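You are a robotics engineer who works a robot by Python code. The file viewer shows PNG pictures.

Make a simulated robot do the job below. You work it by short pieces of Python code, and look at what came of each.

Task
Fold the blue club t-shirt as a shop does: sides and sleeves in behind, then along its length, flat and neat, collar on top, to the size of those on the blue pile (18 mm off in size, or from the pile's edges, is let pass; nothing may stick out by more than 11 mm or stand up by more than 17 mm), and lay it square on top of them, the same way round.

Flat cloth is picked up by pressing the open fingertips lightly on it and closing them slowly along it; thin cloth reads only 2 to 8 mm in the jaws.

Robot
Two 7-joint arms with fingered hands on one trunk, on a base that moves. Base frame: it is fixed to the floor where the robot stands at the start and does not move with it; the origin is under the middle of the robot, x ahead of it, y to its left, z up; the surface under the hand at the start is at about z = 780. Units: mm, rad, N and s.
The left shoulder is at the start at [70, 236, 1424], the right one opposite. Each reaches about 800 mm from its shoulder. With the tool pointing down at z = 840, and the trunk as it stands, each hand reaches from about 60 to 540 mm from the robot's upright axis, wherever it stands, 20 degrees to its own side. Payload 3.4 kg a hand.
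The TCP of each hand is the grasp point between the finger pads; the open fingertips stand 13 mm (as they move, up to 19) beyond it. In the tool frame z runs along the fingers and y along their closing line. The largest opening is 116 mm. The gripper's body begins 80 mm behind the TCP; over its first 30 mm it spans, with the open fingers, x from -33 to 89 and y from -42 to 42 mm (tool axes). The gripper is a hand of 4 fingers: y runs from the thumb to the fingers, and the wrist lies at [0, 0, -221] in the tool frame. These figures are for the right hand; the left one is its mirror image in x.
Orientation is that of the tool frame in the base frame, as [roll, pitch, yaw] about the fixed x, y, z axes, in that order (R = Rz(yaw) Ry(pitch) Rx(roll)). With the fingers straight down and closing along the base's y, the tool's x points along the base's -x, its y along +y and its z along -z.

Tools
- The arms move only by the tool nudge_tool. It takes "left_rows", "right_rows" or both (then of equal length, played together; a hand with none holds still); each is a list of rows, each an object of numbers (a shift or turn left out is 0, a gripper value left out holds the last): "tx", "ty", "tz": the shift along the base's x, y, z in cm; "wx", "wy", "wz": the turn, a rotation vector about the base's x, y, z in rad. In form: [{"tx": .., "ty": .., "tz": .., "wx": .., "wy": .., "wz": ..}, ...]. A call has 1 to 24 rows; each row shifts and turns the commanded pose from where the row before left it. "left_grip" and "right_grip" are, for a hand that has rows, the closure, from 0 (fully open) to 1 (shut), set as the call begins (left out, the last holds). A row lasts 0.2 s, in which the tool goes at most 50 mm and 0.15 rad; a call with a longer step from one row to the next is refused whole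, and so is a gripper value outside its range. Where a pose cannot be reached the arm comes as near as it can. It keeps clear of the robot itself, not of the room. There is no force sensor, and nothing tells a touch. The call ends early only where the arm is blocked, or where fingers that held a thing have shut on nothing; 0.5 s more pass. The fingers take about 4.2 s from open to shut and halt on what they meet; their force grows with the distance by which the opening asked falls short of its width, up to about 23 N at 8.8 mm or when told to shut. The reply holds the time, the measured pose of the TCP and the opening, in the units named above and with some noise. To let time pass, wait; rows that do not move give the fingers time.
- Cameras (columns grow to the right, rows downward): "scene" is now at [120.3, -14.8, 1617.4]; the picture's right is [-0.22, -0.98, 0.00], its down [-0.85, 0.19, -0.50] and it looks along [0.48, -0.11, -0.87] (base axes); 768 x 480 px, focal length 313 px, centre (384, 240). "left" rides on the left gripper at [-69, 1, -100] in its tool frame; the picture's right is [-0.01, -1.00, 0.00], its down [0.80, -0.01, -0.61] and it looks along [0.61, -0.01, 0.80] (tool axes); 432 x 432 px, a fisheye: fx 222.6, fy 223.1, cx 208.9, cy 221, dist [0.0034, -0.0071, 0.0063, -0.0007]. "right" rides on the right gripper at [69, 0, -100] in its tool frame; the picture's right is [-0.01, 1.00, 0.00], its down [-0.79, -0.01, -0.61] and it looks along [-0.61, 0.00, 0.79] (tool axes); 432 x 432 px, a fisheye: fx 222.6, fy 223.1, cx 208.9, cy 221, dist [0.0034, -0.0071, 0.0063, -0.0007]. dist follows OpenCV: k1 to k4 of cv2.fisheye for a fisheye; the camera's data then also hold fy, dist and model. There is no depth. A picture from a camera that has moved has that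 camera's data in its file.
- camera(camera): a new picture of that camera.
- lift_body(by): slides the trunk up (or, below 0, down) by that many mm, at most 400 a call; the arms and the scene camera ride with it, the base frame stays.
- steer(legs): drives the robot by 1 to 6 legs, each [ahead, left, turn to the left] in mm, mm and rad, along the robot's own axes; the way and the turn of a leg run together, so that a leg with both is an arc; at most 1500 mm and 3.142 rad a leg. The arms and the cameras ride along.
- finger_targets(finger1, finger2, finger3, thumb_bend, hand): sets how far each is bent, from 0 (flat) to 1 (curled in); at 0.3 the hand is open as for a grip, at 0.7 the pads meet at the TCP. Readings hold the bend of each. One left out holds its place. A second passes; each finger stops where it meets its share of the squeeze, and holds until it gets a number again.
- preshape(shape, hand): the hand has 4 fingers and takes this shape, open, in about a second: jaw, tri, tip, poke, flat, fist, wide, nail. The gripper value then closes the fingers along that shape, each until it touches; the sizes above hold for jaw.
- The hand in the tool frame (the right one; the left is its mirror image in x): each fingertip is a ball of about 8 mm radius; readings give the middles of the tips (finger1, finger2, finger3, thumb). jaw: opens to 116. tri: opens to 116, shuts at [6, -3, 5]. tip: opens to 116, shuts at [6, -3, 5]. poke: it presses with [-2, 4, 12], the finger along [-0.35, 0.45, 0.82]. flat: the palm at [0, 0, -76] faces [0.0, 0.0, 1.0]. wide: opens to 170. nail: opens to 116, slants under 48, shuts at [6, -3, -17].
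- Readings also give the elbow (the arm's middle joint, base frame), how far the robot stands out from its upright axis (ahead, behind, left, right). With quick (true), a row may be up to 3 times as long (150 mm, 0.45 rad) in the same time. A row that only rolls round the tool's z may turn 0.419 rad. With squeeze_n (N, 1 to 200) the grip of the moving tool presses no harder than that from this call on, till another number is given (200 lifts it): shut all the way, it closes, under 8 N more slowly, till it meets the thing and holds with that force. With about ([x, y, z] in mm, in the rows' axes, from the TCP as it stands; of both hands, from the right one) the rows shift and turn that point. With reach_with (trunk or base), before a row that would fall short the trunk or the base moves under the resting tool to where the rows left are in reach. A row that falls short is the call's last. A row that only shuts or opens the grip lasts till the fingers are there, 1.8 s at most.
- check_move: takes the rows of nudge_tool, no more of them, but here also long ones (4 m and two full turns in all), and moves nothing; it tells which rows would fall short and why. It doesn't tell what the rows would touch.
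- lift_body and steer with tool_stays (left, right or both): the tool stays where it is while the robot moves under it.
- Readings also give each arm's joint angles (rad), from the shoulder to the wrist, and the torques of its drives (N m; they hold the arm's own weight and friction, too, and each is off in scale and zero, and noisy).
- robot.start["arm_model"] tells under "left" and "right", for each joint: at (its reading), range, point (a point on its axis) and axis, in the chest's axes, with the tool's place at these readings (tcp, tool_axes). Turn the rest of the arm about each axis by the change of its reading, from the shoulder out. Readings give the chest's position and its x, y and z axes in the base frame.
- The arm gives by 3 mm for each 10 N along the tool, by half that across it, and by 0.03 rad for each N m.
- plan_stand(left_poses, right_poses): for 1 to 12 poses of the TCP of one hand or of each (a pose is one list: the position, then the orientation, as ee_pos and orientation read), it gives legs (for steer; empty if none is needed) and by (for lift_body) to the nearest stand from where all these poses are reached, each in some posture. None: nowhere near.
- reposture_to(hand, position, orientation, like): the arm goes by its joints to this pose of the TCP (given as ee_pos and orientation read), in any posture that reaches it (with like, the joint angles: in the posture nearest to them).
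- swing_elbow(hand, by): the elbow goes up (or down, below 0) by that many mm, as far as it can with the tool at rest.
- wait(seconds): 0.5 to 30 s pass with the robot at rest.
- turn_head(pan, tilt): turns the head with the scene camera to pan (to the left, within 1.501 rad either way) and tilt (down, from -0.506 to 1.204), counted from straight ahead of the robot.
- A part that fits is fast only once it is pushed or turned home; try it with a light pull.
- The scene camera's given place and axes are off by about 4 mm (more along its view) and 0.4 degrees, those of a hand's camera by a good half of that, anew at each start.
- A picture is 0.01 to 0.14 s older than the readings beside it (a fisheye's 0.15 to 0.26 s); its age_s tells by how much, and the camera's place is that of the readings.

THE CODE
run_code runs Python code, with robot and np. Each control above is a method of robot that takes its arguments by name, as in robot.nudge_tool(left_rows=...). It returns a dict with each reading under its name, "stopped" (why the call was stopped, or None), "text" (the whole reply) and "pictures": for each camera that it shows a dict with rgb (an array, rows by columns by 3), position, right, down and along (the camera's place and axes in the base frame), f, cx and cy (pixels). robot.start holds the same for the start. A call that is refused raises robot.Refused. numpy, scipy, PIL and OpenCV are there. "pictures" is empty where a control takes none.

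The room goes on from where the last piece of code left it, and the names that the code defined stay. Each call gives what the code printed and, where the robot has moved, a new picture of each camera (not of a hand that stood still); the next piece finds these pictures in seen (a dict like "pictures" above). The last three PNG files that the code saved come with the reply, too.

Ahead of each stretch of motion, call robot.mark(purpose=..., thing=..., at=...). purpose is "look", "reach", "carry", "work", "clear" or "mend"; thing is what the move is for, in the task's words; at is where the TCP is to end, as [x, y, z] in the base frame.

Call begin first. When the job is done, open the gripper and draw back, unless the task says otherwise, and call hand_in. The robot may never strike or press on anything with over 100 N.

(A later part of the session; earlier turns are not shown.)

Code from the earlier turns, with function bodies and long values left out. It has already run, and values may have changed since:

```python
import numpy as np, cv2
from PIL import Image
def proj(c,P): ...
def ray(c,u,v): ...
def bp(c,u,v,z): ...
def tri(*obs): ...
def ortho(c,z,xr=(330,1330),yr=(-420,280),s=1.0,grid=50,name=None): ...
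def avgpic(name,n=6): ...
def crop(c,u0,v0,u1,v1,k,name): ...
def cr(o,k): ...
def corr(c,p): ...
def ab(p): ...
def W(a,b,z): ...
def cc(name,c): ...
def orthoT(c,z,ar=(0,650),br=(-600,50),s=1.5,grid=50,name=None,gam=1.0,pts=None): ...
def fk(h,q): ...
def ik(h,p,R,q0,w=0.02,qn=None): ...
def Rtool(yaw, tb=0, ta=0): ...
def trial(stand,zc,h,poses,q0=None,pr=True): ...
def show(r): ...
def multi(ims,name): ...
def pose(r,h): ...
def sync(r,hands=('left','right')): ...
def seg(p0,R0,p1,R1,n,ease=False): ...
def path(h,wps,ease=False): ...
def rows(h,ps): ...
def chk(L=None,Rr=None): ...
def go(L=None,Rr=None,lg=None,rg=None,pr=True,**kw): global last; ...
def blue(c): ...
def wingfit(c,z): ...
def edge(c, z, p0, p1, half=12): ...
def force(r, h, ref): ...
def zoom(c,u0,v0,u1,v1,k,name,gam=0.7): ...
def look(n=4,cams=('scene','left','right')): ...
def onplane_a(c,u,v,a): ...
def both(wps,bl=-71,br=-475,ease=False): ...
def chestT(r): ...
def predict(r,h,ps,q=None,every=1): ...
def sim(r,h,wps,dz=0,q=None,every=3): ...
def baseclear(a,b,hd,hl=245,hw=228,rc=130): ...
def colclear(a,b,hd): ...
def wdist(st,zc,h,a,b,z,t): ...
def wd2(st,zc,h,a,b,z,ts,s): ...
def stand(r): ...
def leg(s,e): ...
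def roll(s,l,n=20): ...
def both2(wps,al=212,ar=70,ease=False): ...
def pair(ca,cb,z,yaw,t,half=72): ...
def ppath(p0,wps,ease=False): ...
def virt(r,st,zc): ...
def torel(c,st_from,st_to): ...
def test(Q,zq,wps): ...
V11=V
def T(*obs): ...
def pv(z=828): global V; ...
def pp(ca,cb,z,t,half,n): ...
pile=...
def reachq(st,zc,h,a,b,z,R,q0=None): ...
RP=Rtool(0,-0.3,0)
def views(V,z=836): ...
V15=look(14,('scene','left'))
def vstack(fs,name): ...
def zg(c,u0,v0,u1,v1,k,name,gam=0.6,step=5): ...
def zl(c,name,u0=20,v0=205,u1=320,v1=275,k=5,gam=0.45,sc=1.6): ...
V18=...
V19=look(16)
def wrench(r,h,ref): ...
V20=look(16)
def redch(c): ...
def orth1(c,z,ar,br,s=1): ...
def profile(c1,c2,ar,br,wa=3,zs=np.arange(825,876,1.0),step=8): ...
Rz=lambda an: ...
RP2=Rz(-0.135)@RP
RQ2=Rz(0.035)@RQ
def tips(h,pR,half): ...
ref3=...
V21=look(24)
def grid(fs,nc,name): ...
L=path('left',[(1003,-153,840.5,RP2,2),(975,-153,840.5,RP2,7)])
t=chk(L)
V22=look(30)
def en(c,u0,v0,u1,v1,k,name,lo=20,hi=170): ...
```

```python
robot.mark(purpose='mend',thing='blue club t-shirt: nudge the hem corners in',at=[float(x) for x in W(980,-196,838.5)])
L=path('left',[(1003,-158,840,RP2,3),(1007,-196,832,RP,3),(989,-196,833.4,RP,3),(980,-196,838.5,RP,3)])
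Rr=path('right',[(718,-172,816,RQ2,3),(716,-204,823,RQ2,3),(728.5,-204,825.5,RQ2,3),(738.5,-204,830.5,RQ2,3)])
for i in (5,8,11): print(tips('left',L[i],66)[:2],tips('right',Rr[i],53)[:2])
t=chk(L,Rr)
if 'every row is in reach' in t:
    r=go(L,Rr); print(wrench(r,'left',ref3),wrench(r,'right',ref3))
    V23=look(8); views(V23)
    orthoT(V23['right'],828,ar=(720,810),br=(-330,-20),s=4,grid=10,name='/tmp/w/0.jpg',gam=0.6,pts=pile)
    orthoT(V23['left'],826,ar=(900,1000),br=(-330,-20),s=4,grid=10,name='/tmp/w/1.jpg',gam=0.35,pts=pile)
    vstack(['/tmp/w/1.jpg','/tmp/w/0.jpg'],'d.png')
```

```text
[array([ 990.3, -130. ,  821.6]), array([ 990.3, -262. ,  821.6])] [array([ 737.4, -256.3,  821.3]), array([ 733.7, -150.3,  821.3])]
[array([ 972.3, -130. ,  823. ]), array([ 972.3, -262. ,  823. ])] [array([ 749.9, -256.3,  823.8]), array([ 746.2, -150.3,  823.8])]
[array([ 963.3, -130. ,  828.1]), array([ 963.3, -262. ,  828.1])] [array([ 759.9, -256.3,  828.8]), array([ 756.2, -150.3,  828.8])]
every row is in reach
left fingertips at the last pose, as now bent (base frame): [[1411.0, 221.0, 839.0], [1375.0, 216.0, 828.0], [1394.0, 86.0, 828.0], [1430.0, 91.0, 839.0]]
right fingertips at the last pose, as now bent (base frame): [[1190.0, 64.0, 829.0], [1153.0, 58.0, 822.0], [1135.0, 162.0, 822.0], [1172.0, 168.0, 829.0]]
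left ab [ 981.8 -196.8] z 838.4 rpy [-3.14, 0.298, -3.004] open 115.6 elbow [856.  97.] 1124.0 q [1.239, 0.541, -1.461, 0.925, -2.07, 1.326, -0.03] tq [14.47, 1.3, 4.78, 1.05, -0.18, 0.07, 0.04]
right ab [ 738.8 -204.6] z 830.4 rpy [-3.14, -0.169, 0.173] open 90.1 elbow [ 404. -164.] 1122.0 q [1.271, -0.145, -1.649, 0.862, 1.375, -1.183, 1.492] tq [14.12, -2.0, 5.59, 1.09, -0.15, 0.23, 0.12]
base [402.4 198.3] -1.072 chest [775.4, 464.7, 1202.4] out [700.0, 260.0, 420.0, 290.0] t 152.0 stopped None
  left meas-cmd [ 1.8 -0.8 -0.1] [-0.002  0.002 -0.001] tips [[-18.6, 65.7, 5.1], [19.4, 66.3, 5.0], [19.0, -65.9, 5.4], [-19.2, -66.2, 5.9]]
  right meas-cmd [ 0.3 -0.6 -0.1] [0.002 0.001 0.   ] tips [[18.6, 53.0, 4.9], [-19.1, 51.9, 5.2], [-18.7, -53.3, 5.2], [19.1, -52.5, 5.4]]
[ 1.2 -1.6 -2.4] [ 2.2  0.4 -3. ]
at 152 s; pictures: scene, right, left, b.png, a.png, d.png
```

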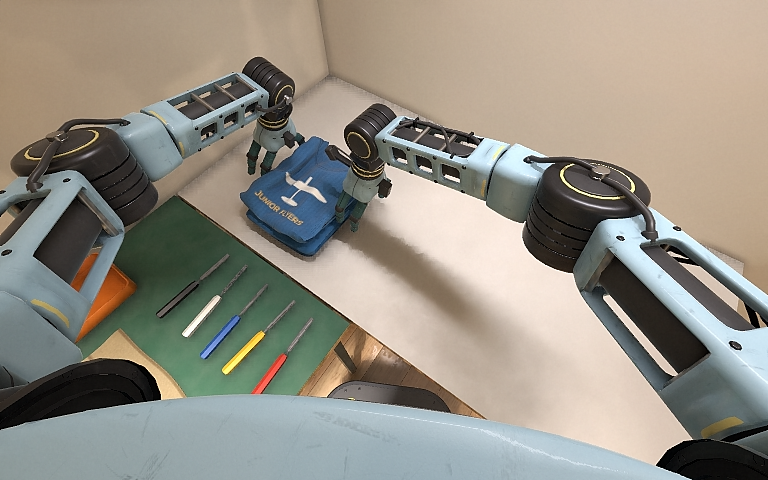

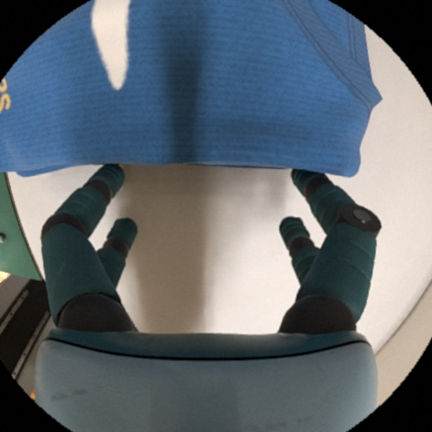

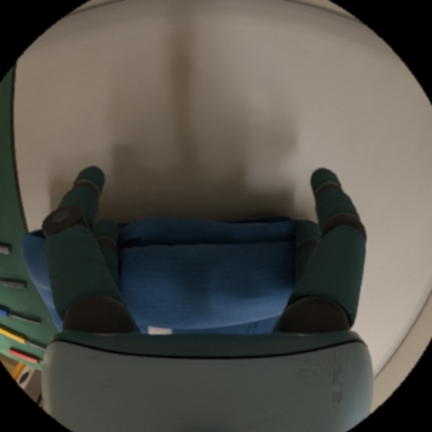

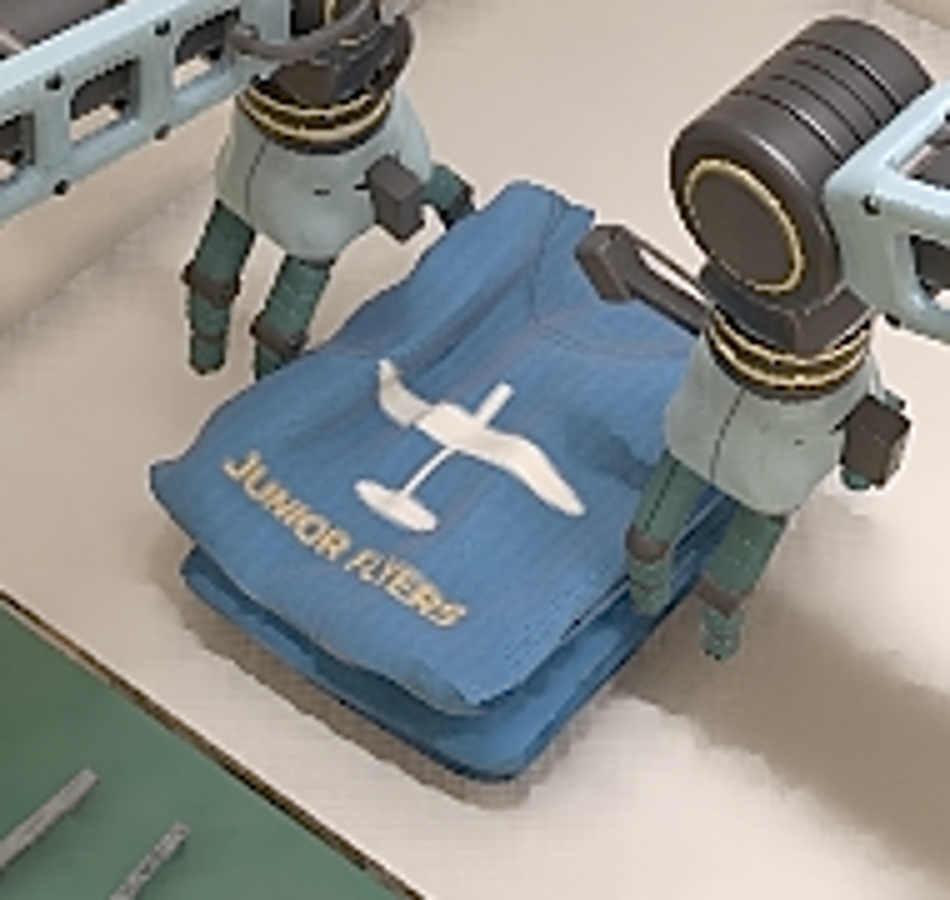

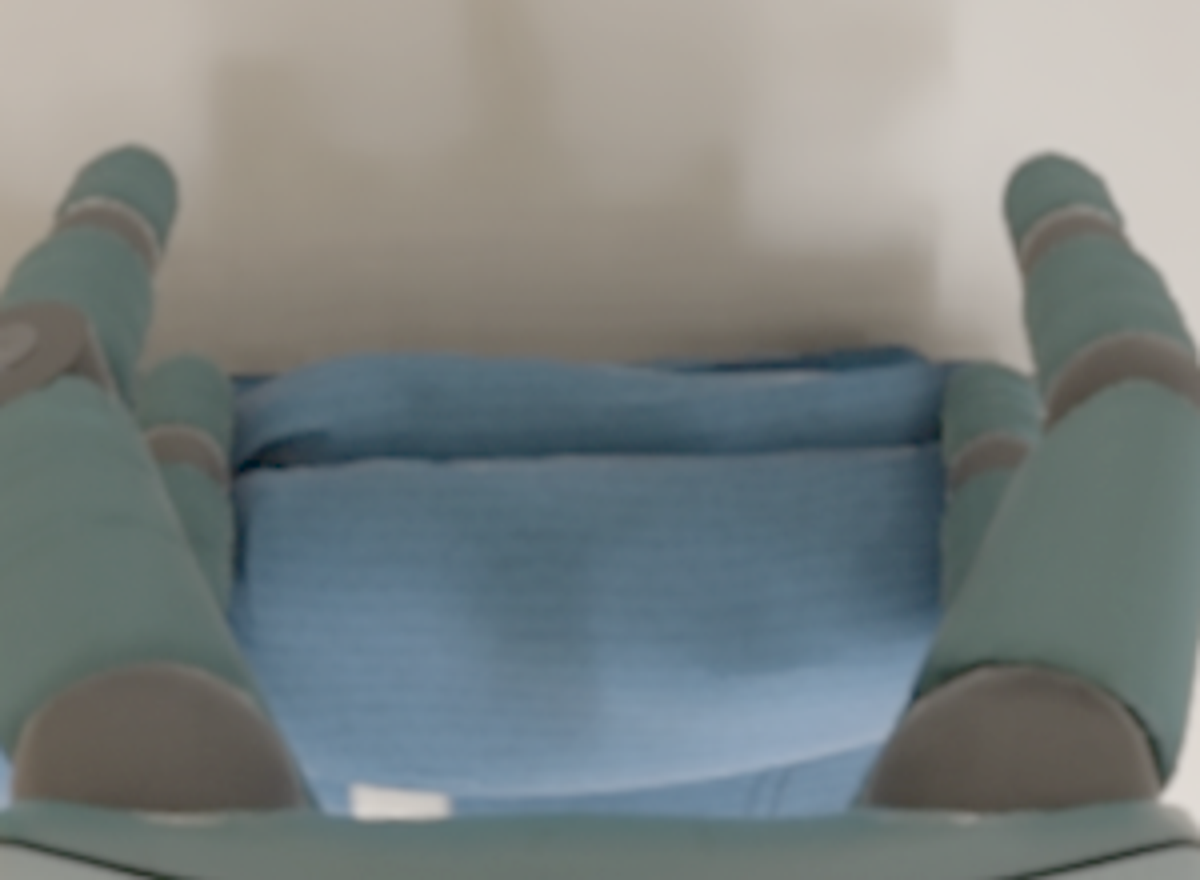

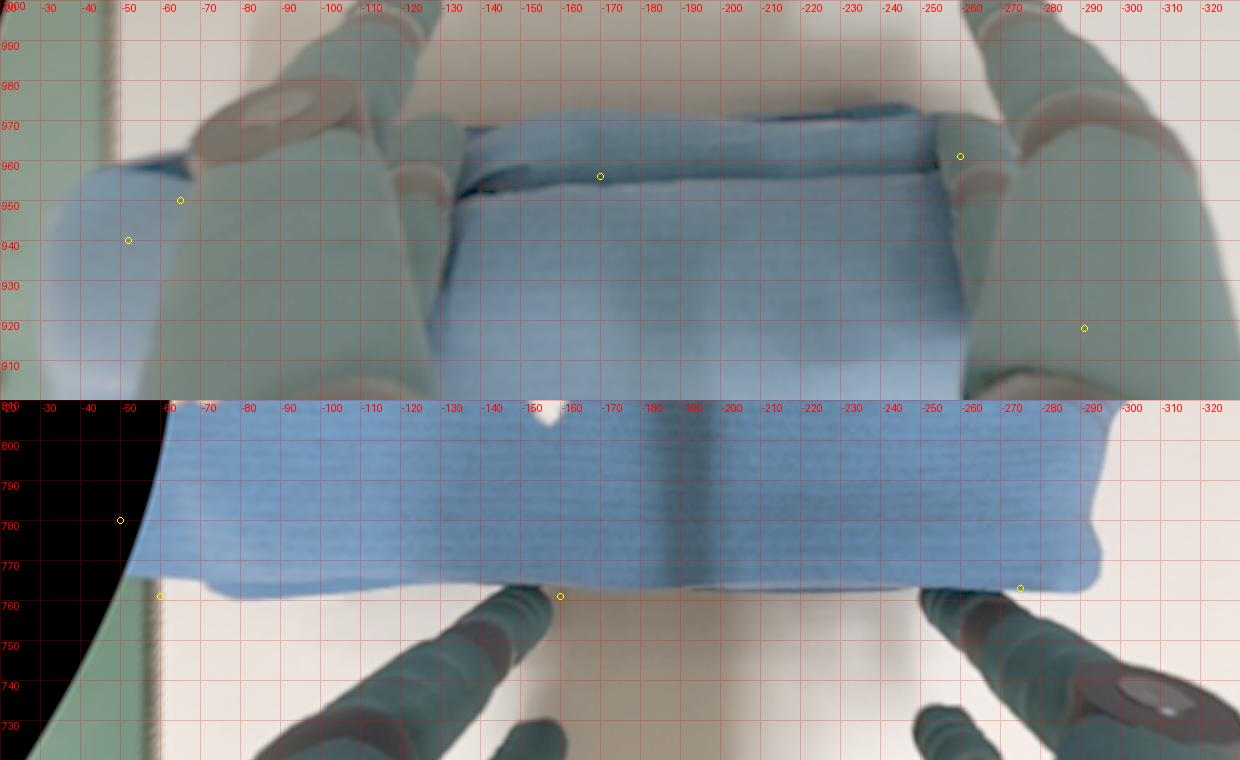

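```python
RS=Rtool(-np.pi,-0.5,0)
robot.mark(purpose='work',thing='blue club t-shirt: smooth the top flat',at=[float(x) for x in W(794,-185,852)])
Rr=path('right',[(728,-204,836,RQ2,2),(750,-195,880,Rtool(-np.pi,-0.3,0),3),(800,-185,885,RS,3),(808,-185,852,RS,3)])
print(tips('right',Rr[-1],53)); predict(r,'right',Rr,every=4)
t=chk(None,Rr)
if 'every row is in reach' in t:
    r0=r; r=go(None,Rr); print(wrench(r,'right',r0))
    V24=look(8); views(V24)
    orthoT(V24['right'],835,ar=(720,900),br=(-330,-20),s=4,grid=10,name='d.png',gam=0.6,pts=pile)
```

```text
[array([ 827.1, -238. ,  856.7]), array([ 827.1, -132. ,  856.7]), array([ 793.7, -238. ,  838.5]), array([ 793.7, -132. ,  838.5])]
right [ 743. -198.] 865 err 0 [ 1.32 -0.04 -1.62  1.06  1.35 -1.16  1.61] elbow [ 387. -184.] 1133
right [ 800. -185.] 885 err 0 [ 1.29 -0.08 -1.58  1.05  1.28 -0.94  1.65] elbow [ 393. -177.] 1126
right [ 808. -185.] 852 err 0 [ 1.23 -0.15 -1.6   0.91  1.28 -0.88  1.58] elbow [ 405. -160.] 1112
every row is in reach
right fingertips at the last pose, as now bent (base frame): [[1254.0, 91.0, 857.0], [1221.0, 88.0, 839.0], [1207.0, 192.0, 839.0], [1240.0, 196.0, 857.0]]
left ab [ 981.  -196.8] z 838.4 rpy [-3.14, 0.298, -3.004] open 115.6 elbow [856.  96.] 1125.0 q [1.236, 0.539, -1.463, 0.923, -2.072, 1.323, -0.028] tq [13.66, 0.39, 4.76, 0.56, -0.22, -0.05, 0.03]
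right ab [ 807.7 -185. ] z 852.4 rpy [3.142, -0.499, 0.138] open 90.1 elbow [ 401. -163.] 1112.0 q [1.222, -0.136, -1.595, 0.937, 1.257, -0.885, 1.604] tq [12.55, -2.54, 5.36, 1.69, -0.18, 0.53, 0.16]
base [402.4 198.3] -1.072 chest [775.4, 464.6, 1204.1] out [700.0, 260.0, 420.0, 290.0] t 154.9 stopped None
  left meas-cmd [ 1.  -0.8 -0.1] [-0.002  0.002 -0.001] tips [[-18.6, 65.7, 5.1], [19.4, 66.3, 5.0], [19.0, -65.9, 5.4], [-19.2, -66.2, 5.9]]
  right meas-cmd [-0.3  0.   0.4] [0.    0.001 0.   ] tips [[18.6, 53.0, 4.9], [-19.0, 52.8, 5.9], [-18.7, -53.3, 5.2], [19.1, -52.5, 5.4]]
[-2.1 -1.   2.9]
at 155 s; pictures: scene, right, b.png, a.png, d.png
```

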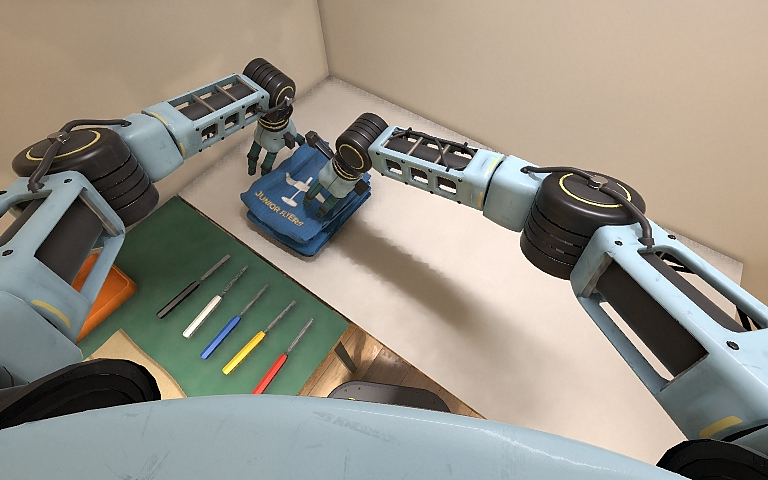

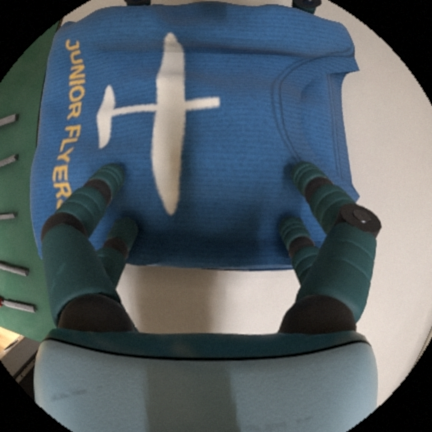

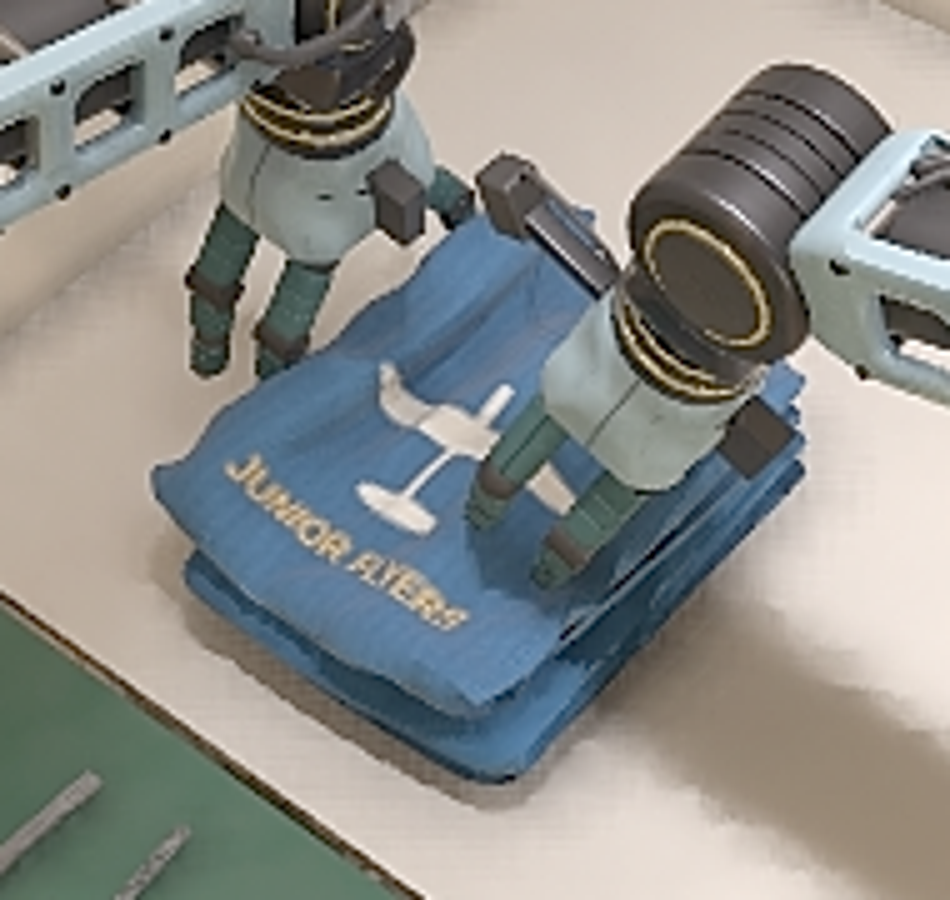

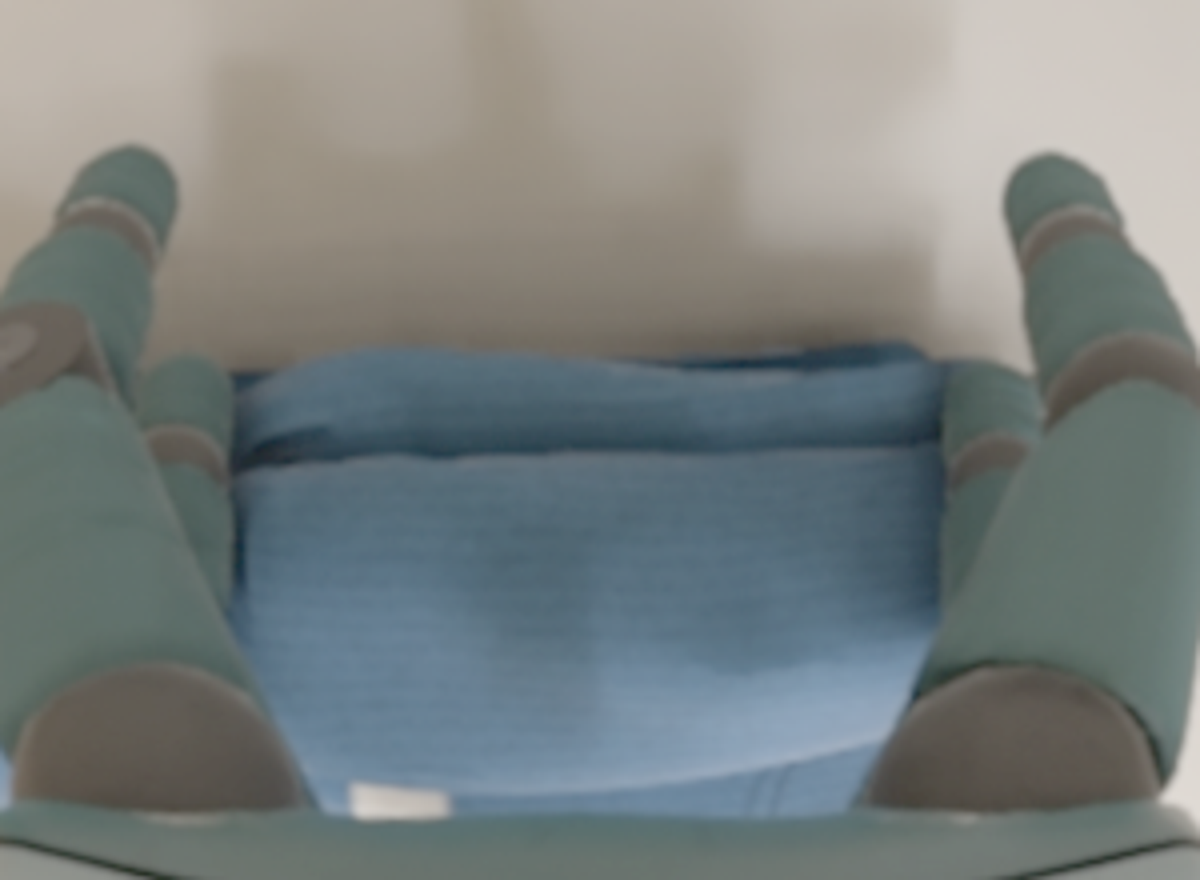

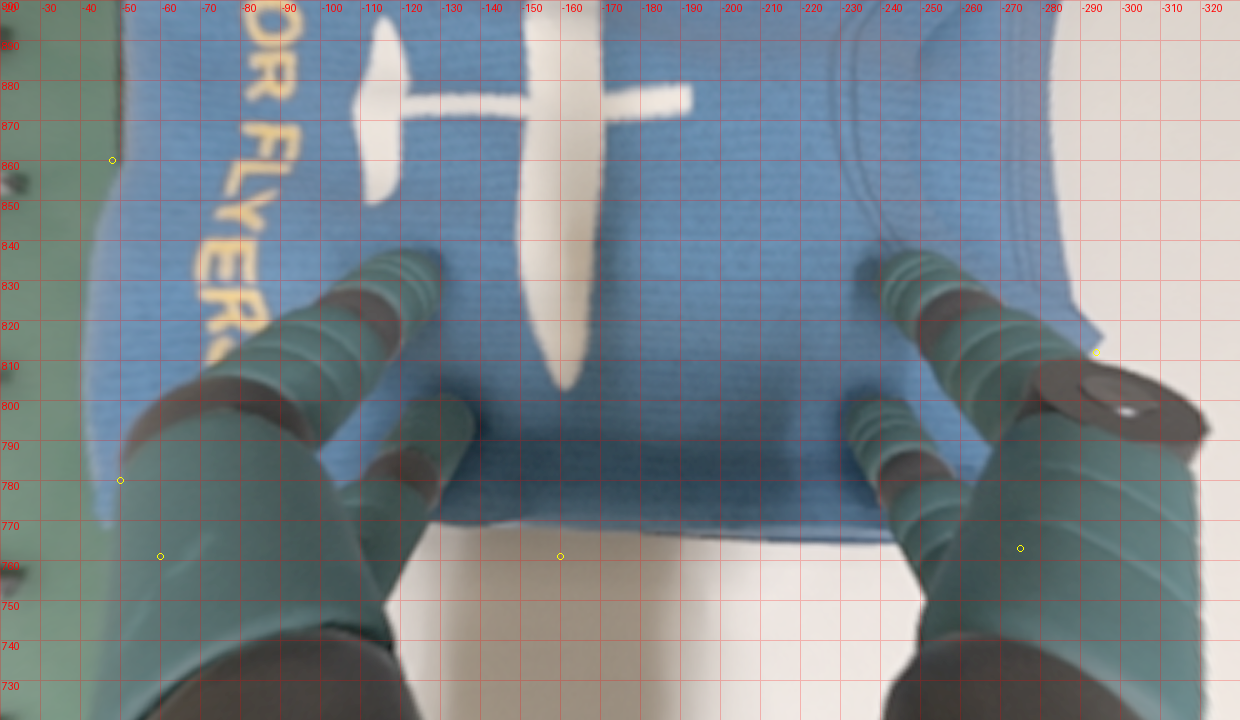

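```python
Rr=path('right',[(795,-185,852,RS,4)])
r=go(None,Rr)
V25=look(8); views(V25)
for i,Vx in enumerate([V24,V25]): orthoT(Vx['right'],838,ar=(730,990),br=(-330,-20),s=2.6,grid=20,name='/tmp/w/%d.jpg'%i,gam=0.6,pts=pile)
multi(['/tmp/w/0.jpg','/tmp/w/1.jpg'],'d.png')
```

```text
left ab [ 980.8 -196.9] z 838.3 rpy [-3.14, 0.298, -3.004] open 115.6 elbow [856.  97.] 1124.0 q [1.239, 0.541, -1.461, 0.929, -2.07, 1.328, -0.028] tq [14.17, 1.35, 4.86, 0.87, -0.23, -0.01, 0.03]
right ab [ 795.8 -185.1] z 852.5 rpy [-3.142, -0.503, 0.136] open 90.1 elbow [ 389. -175.] 1115.0 q [1.248, -0.073, -1.637, 1.038, 1.264, -0.871, 1.663] tq [13.51, -1.08, 5.62, 1.43, -0.11, 0.28, 0.11]
base [402.5 198.3] -1.072 chest [775.3, 464.5, 1202.3] out [700.0, 260.0, 420.0, 290.0] t 156.0 stopped None
  left meas-cmd [ 0.8 -0.9 -0.2] [-0.002  0.002 -0.001] tips [[-18.6, 65.7, 5.1], [19.4, 66.3, 5.0], [19.0, -65.9, 5.4], [-19.2, -66.2, 5.9]]
  right meas-cmd [ 0.8 -0.1  0.5] [-0.    -0.003 -0.002] tips [[18.6, 53.0, 4.9], [-19.0, 52.8, 5.9], [-18.7, -53.3, 5.2], [19.1, -52.5, 5.4]]
at 156 s; pictures: scene, right, b.png, a.png, d.png
```

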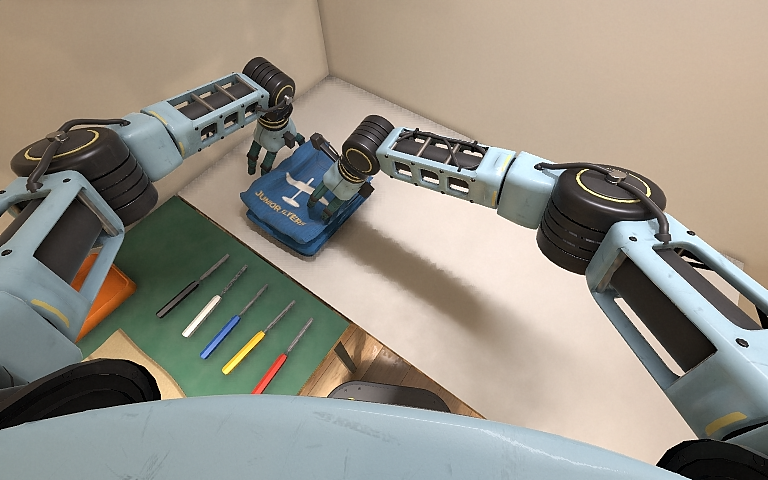

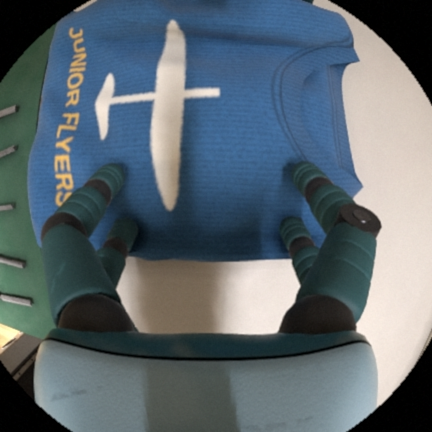

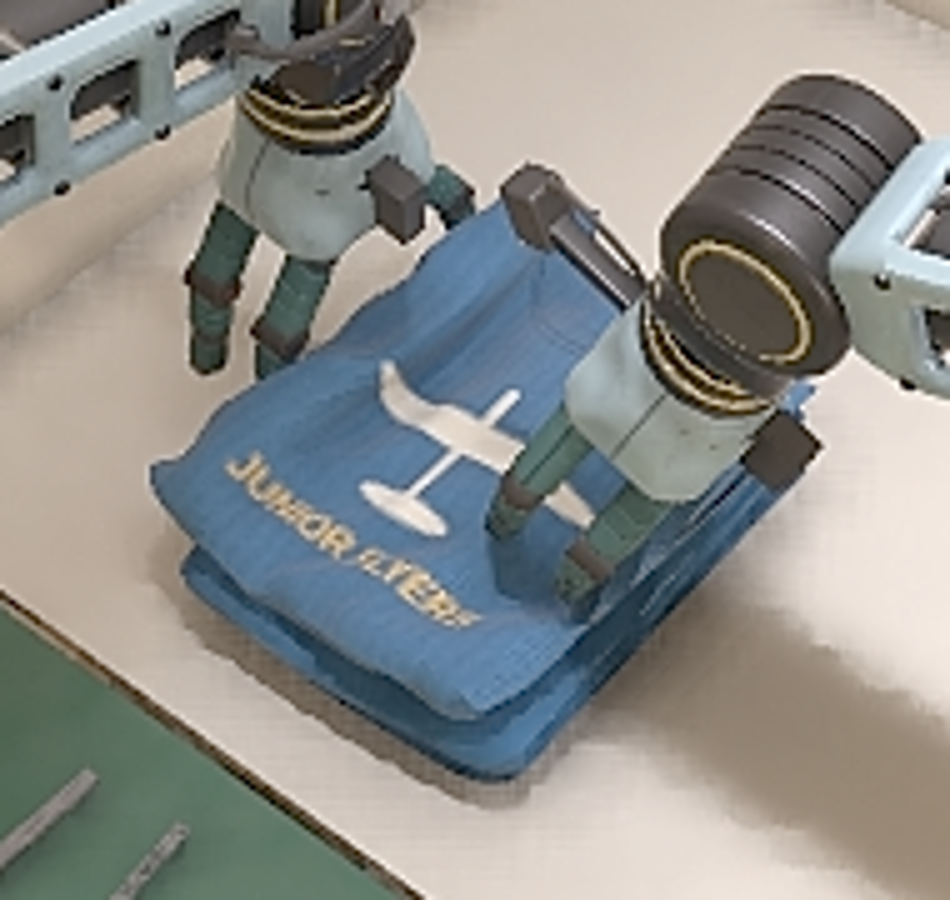

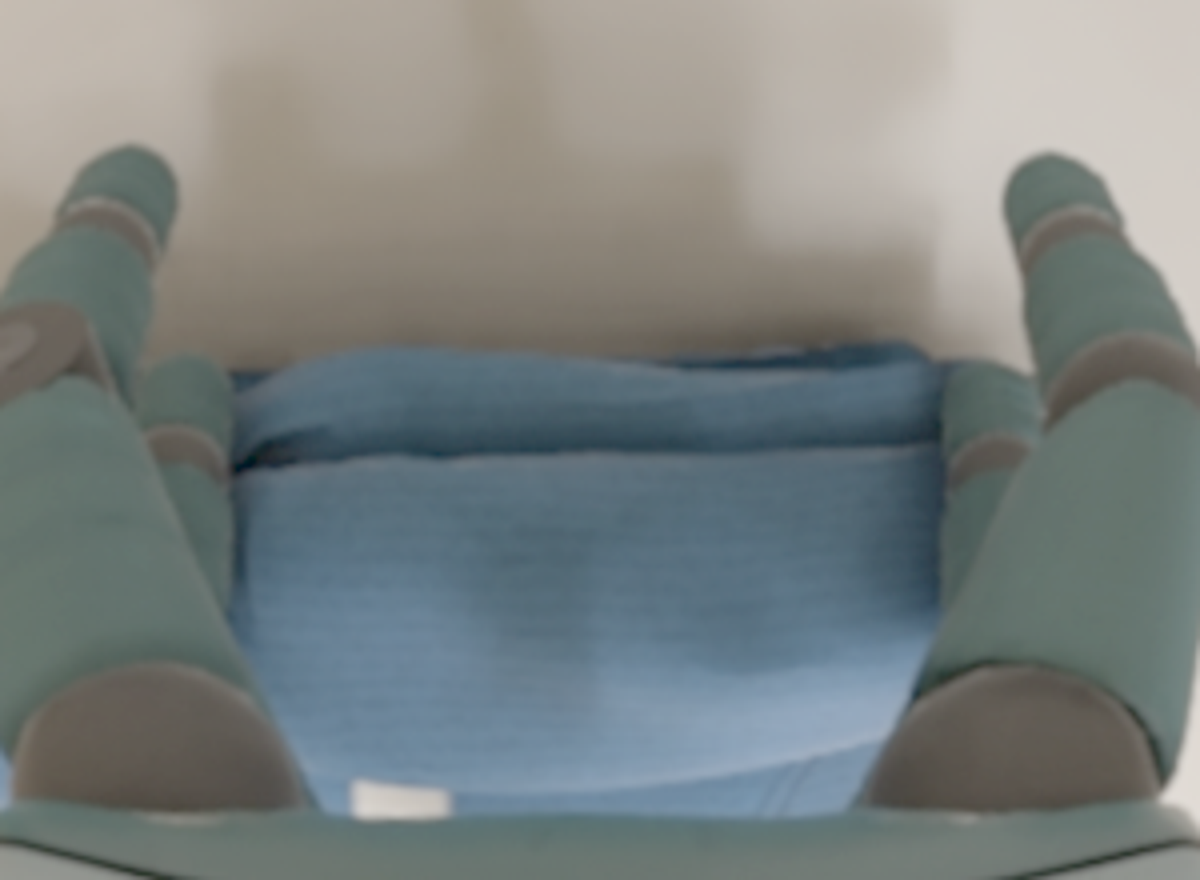

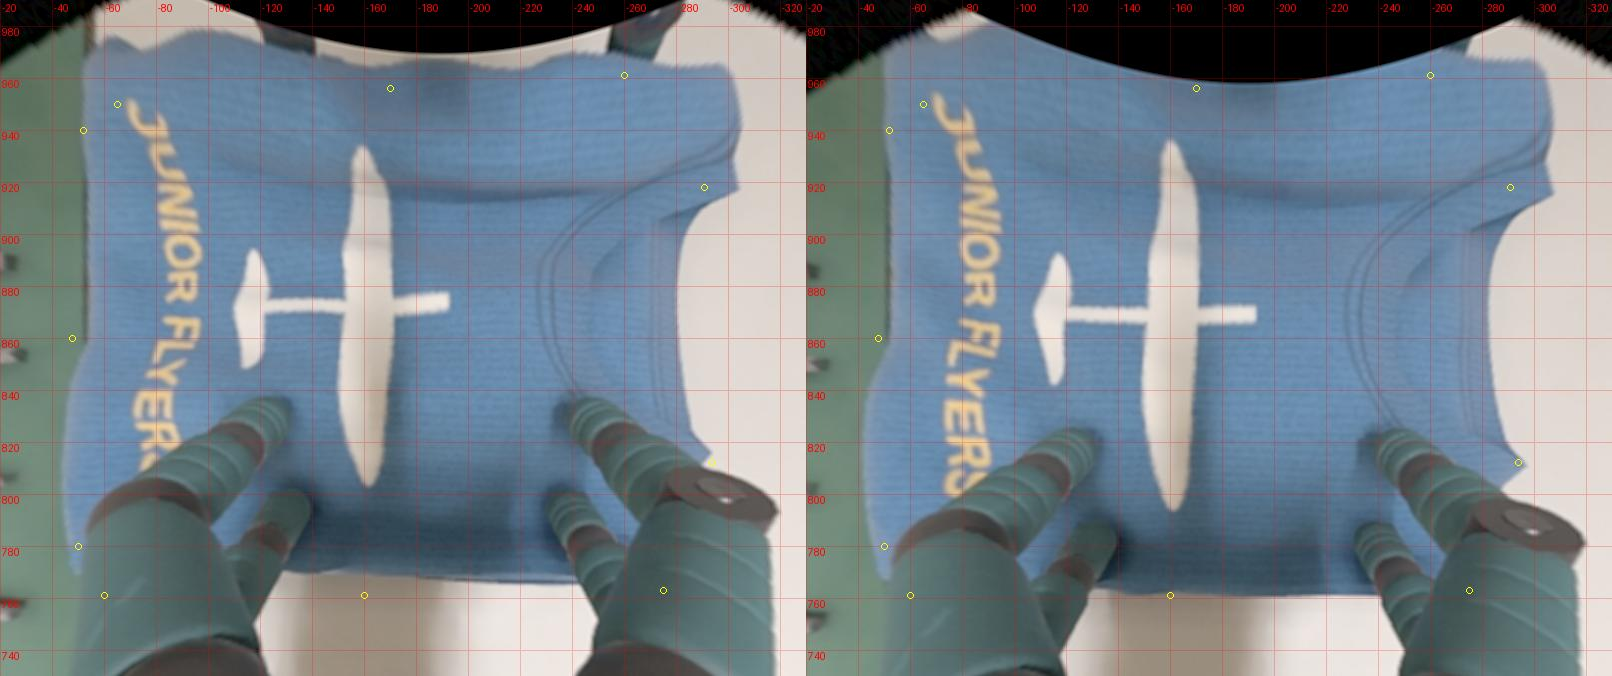

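```python
Rr=path('right',[(789,-185,852,RS,2),(789,-185,866,RS,2),(765,-190,905,RS,2),(700,-200,935,RS,3),(650,-215,950,RS,3)])
L=path('left',[(980,-196,838.5,RP,3),(996,-196,843,RP,2),(998,-192,885,RP,2),(975,-187,912,RP,2),(935,-183,915,RP,3)])
t=chk(L,Rr)
if 'every row is in reach' in t:
    r=go(L,Rr,lg=0.0)
    V26=look(12); views(V26)
    orthoT(V26['left'],836,ar=(730,1000),br=(-330,-20),s=3,grid=20,name='d.png',gam=0.42,pts=pile)
    print('wing  s-l',profile(V26['scene'],V26['left'],(795,945),(-182,-138)))
```

```text
every row is in reach
left fingertips at the last pose, as now bent (base frame): [[1365.0, 228.0, 916.0], [1329.0, 223.0, 904.0], [1347.0, 92.0, 904.0], [1383.0, 97.0, 916.0]]
right fingertips at the last pose, as now bent (base frame): [[1102.0, 40.0, 955.0], [1069.0, 36.0, 937.0], [1055.0, 141.0, 937.0], [1088.0, 145.0, 955.0]]
left ab [ 935.2 -184.4] z 915.0 rpy [-3.14, 0.298, -3.004] open 115.6 elbow [879. 123.] 1153.0 q [1.332, 0.679, -1.435, 1.309, -2.046, 1.546, 0.145] tq [13.67, 0.33, 6.28, 0.56, -0.22, 0.03, -0.01]
right ab [ 649.7 -215.1] z 949.8 rpy [-3.14, -0.503, 0.136] open 90.1 elbow [ 238. -244.] 1163.0 q [1.407, 0.543, -1.567, 1.817, 1.302, -1.035, 1.803] tq [12.94, -0.02, 7.46, 0.76, -0.16, 0.38, 0.09]
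base [402.4 198.3] -1.072 chest [774.4, 464.2, 1203.5] out [670.0, 260.0, 460.0, 410.0] t 159.1 stopped None
  left meas-cmd [ 0.2 -1.4  0. ] [-0.002  0.002 -0.001] tips [[-18.6, 65.7, 5.1], [19.4, 66.3, 5.0], [19.0, -65.9, 5.4], [-19.2, -66.2, 5.9]]
  right meas-cmd [-0.3 -0.1 -0.2] [ 0.001 -0.003 -0.001] tips [[18.6, 53.0, 4.9], [-19.0, 52.8, 5.9], [-19.2, -52.0, 5.3], [19.1, -52.5, 5.4]]
wing  s-l [(798, 840, 0.99), (806, 841, 0.99), (814, 844, 0.99), (822, 849, 0.99), (830, 852, 1.0), (838, 852, 0.99), (846, 851, 0.99), (854, 848, 0.98), (862, 847, 0.85), (870, 845, 0.98), (878, 846, 0.99), (886, 845, 0.98), (894, 841, 0.96), (902, 838, 0.98), (910, 839, 0.96), (918, 858, 0.84), (926, 870, 0.39), (934, 873, 0.49)]
at 159 s; pictures: scene, right, left, b.png, a.png, d.png
```

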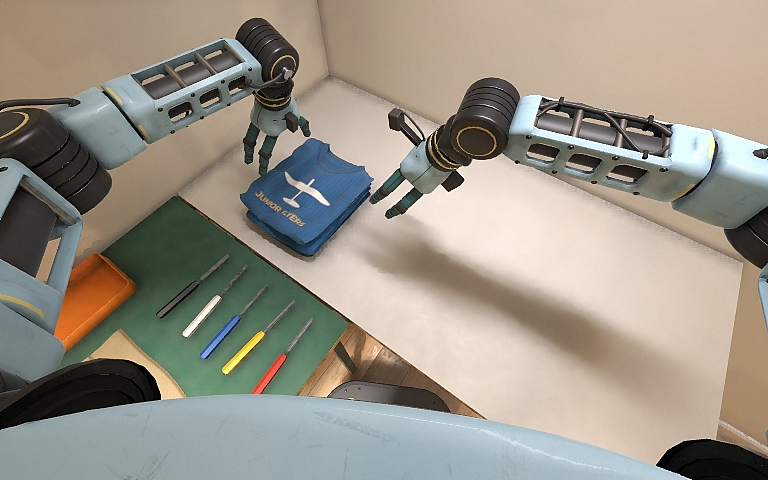

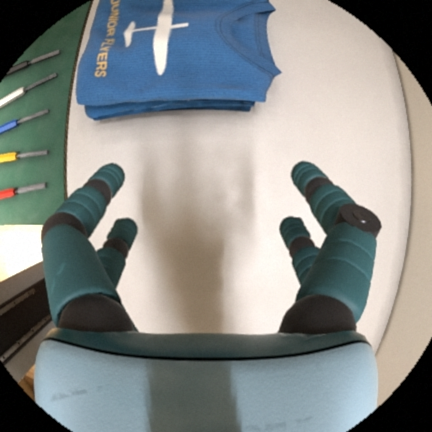

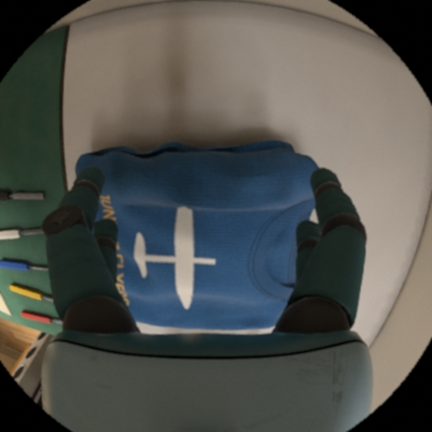

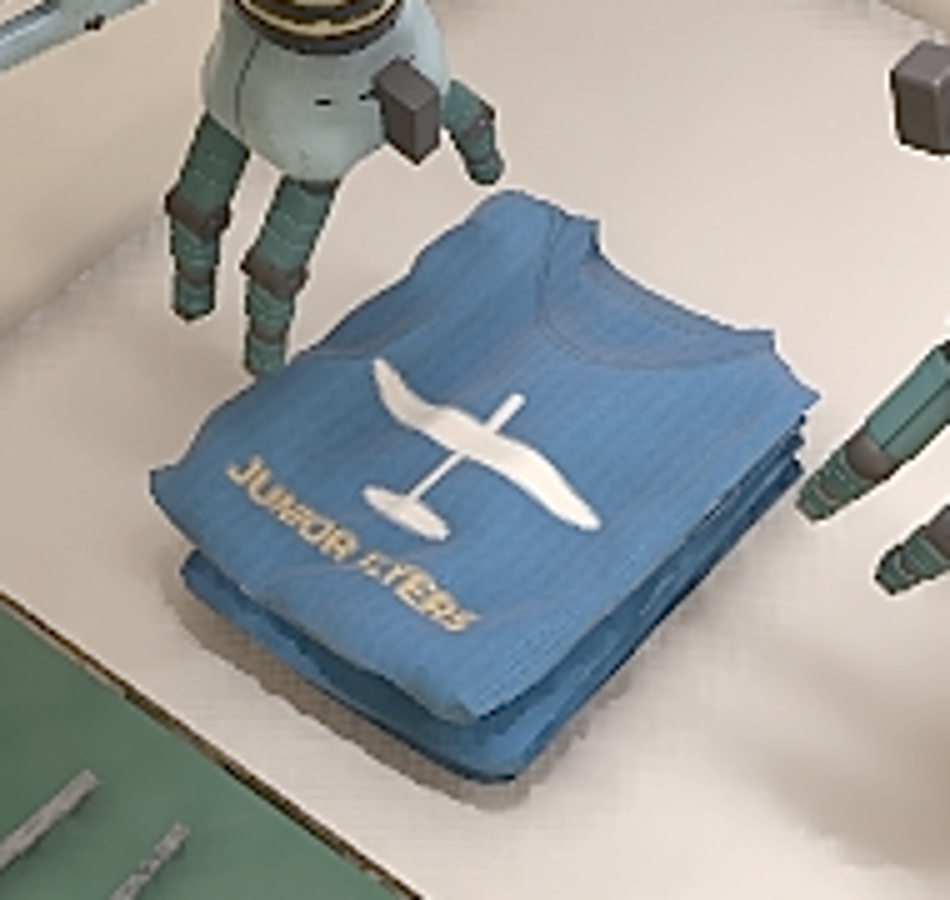

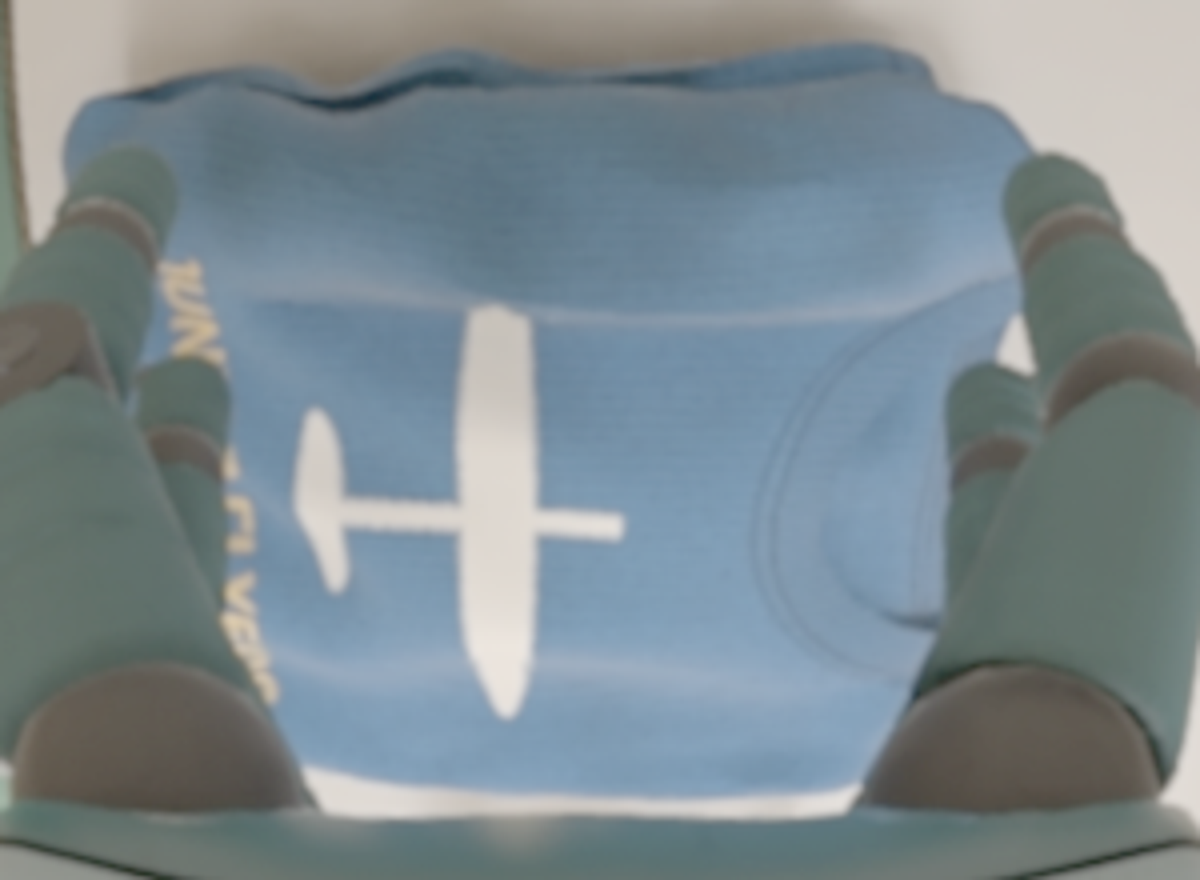

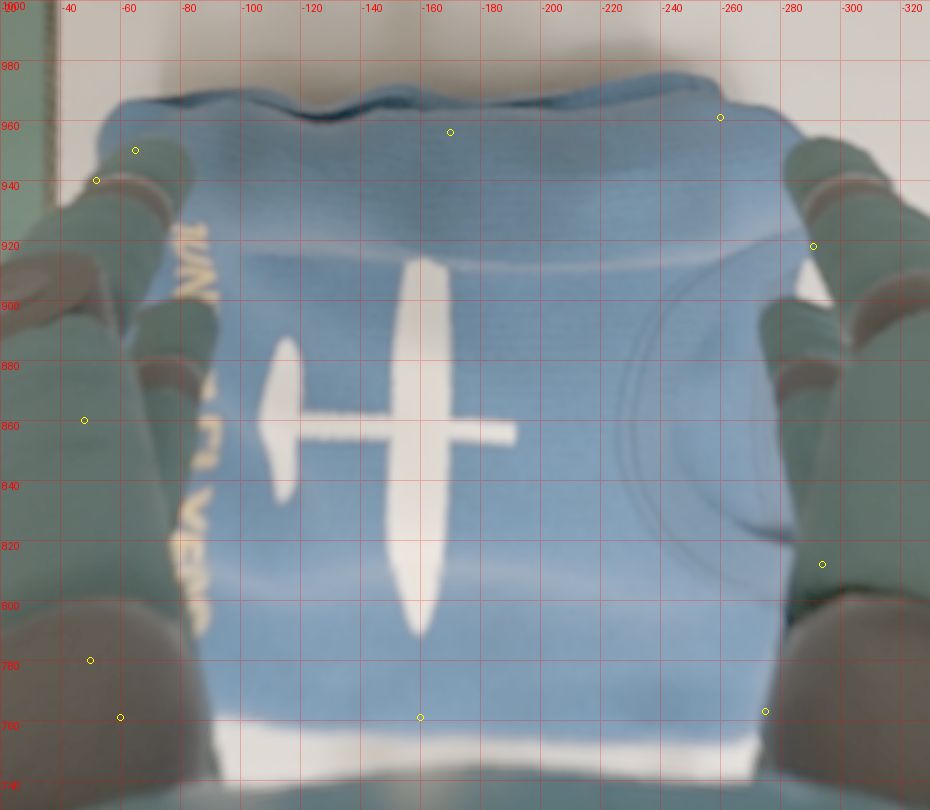

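```python
V26=look(24)
im=V26['right']; zoom(im,65,60,295,135,7,'a.png',0.5)
for k in V26: print(k,np.r_[ab(V26[k]['position']),V26[k]['position'][2]].round(1))
for i,k in enumerate(['scene','right','left']): orthoT(V26[k],850,ar=(730,1000),br=(-330,-20),s=2,grid=20,name='/tmp/w/%d.jpg'%i,gam=0.45 if k=='left' else 0.65,pts=pile)
multi(['/tmp/w/%d.jpg'%i for i in range(3)],'c.png')
orthoT(V26['right'],810,ar=(730,800),br=(-330,-20),s=4,grid=10,name='/tmp/w/0.jpg',gam=0.5,pts=pile)
orthoT(V26['scene'],810,ar=(730,800),br=(-330,-20),s=4,grid=10,name='/tmp/w/1.jpg',gam=0.5,pts=pile)
vstack(['/tmp/w/0.jpg','/tmp/w/1.jpg'],'b.png')
print('wing  s-r',profile(V26['scene'],V26['right'],(795,935),(-182,-138),step=6))
print('wing  l-r',profile(V26['left'],V26['right'],(795,935),(-182,-138),step=6))
print('text  s-r',profile(V26['scene'],V26['right'],(800,945),(-100,-66),step=6))
```

```text
scene [ 465.7   98.3 1396.8]
left [ 972.4 -182.9 1031.6]
right [ 662.4 -216.6 1071. ]
wing  s-r [(798, 837, 1.0), (804, 837, 0.99), (810, 839, 0.99), (816, 842, 0.99), (822, 845, 0.99), (828, 848, 0.99), (834, 850, 1.0), (840, 850, 0.99), (846, 848, 0.99), (852, 847, 0.98), (858, 845, 0.97), (864, 843, 0.96), (870, 842, 0.99), (876, 843, 0.99), (882, 843, 1.0), (888, 842, 0.99), (894, 839, 0.96), (900, 837, 0.97), (906, 835, 0.99), (912, 836, 0.99), (918, 838, 0.95), (924, 833, 0.53), (930, 842, 0.0)]
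wing  l-r [(798, 837, 0.91), (804, 837, 0.92), (810, 839, 0.93), (816, 843, 0.94), (822, 842, 0.94), (828, 840, 0.97), (834, 842, 0.99), (840, 842, 1.0), (846, 841, 1.0), (852, 842, 0.99), (858, 845, 0.9), (864, 833, 0.98), (870, 828, 0.95), (876, 839, 0.97), (882, 834, 0.99), (888, 833, 1.0), (894, 834, 0.98), (900, 833, 0.97), (906, 833, 0.95), (912, 843, 0.87), (918, 845, 0.86), (924, 843, 0.88), (930, 837, 0.55)]
text  s-r [(803, 844, 0.89), (809, 844, 0.86), (815, 844, 0.95), (821, 845, 0.97), (827, 847, 0.98), (833, 848, 0.99), (839, 847, 0.98), (845, 846, 0.93), (851, 843, 0.78), (857, 840, 0.86), (863, 840, 0.97), (869, 838, 0.92), (875, 837, 0.95), (881, 839, 0.97), (887, 839, 0.98), (893, 839, 0.96), (899, 840, 0.98), (905, 840, 0.98), (911, 840, 0.98), (917, 841, 0.99), (923, 843, 0.98), (929, 848, 0.96), (935, 845, 0.54), (941, 840, 0.02)]
at 159 s; pictures: a.png, c.png, b.png
```

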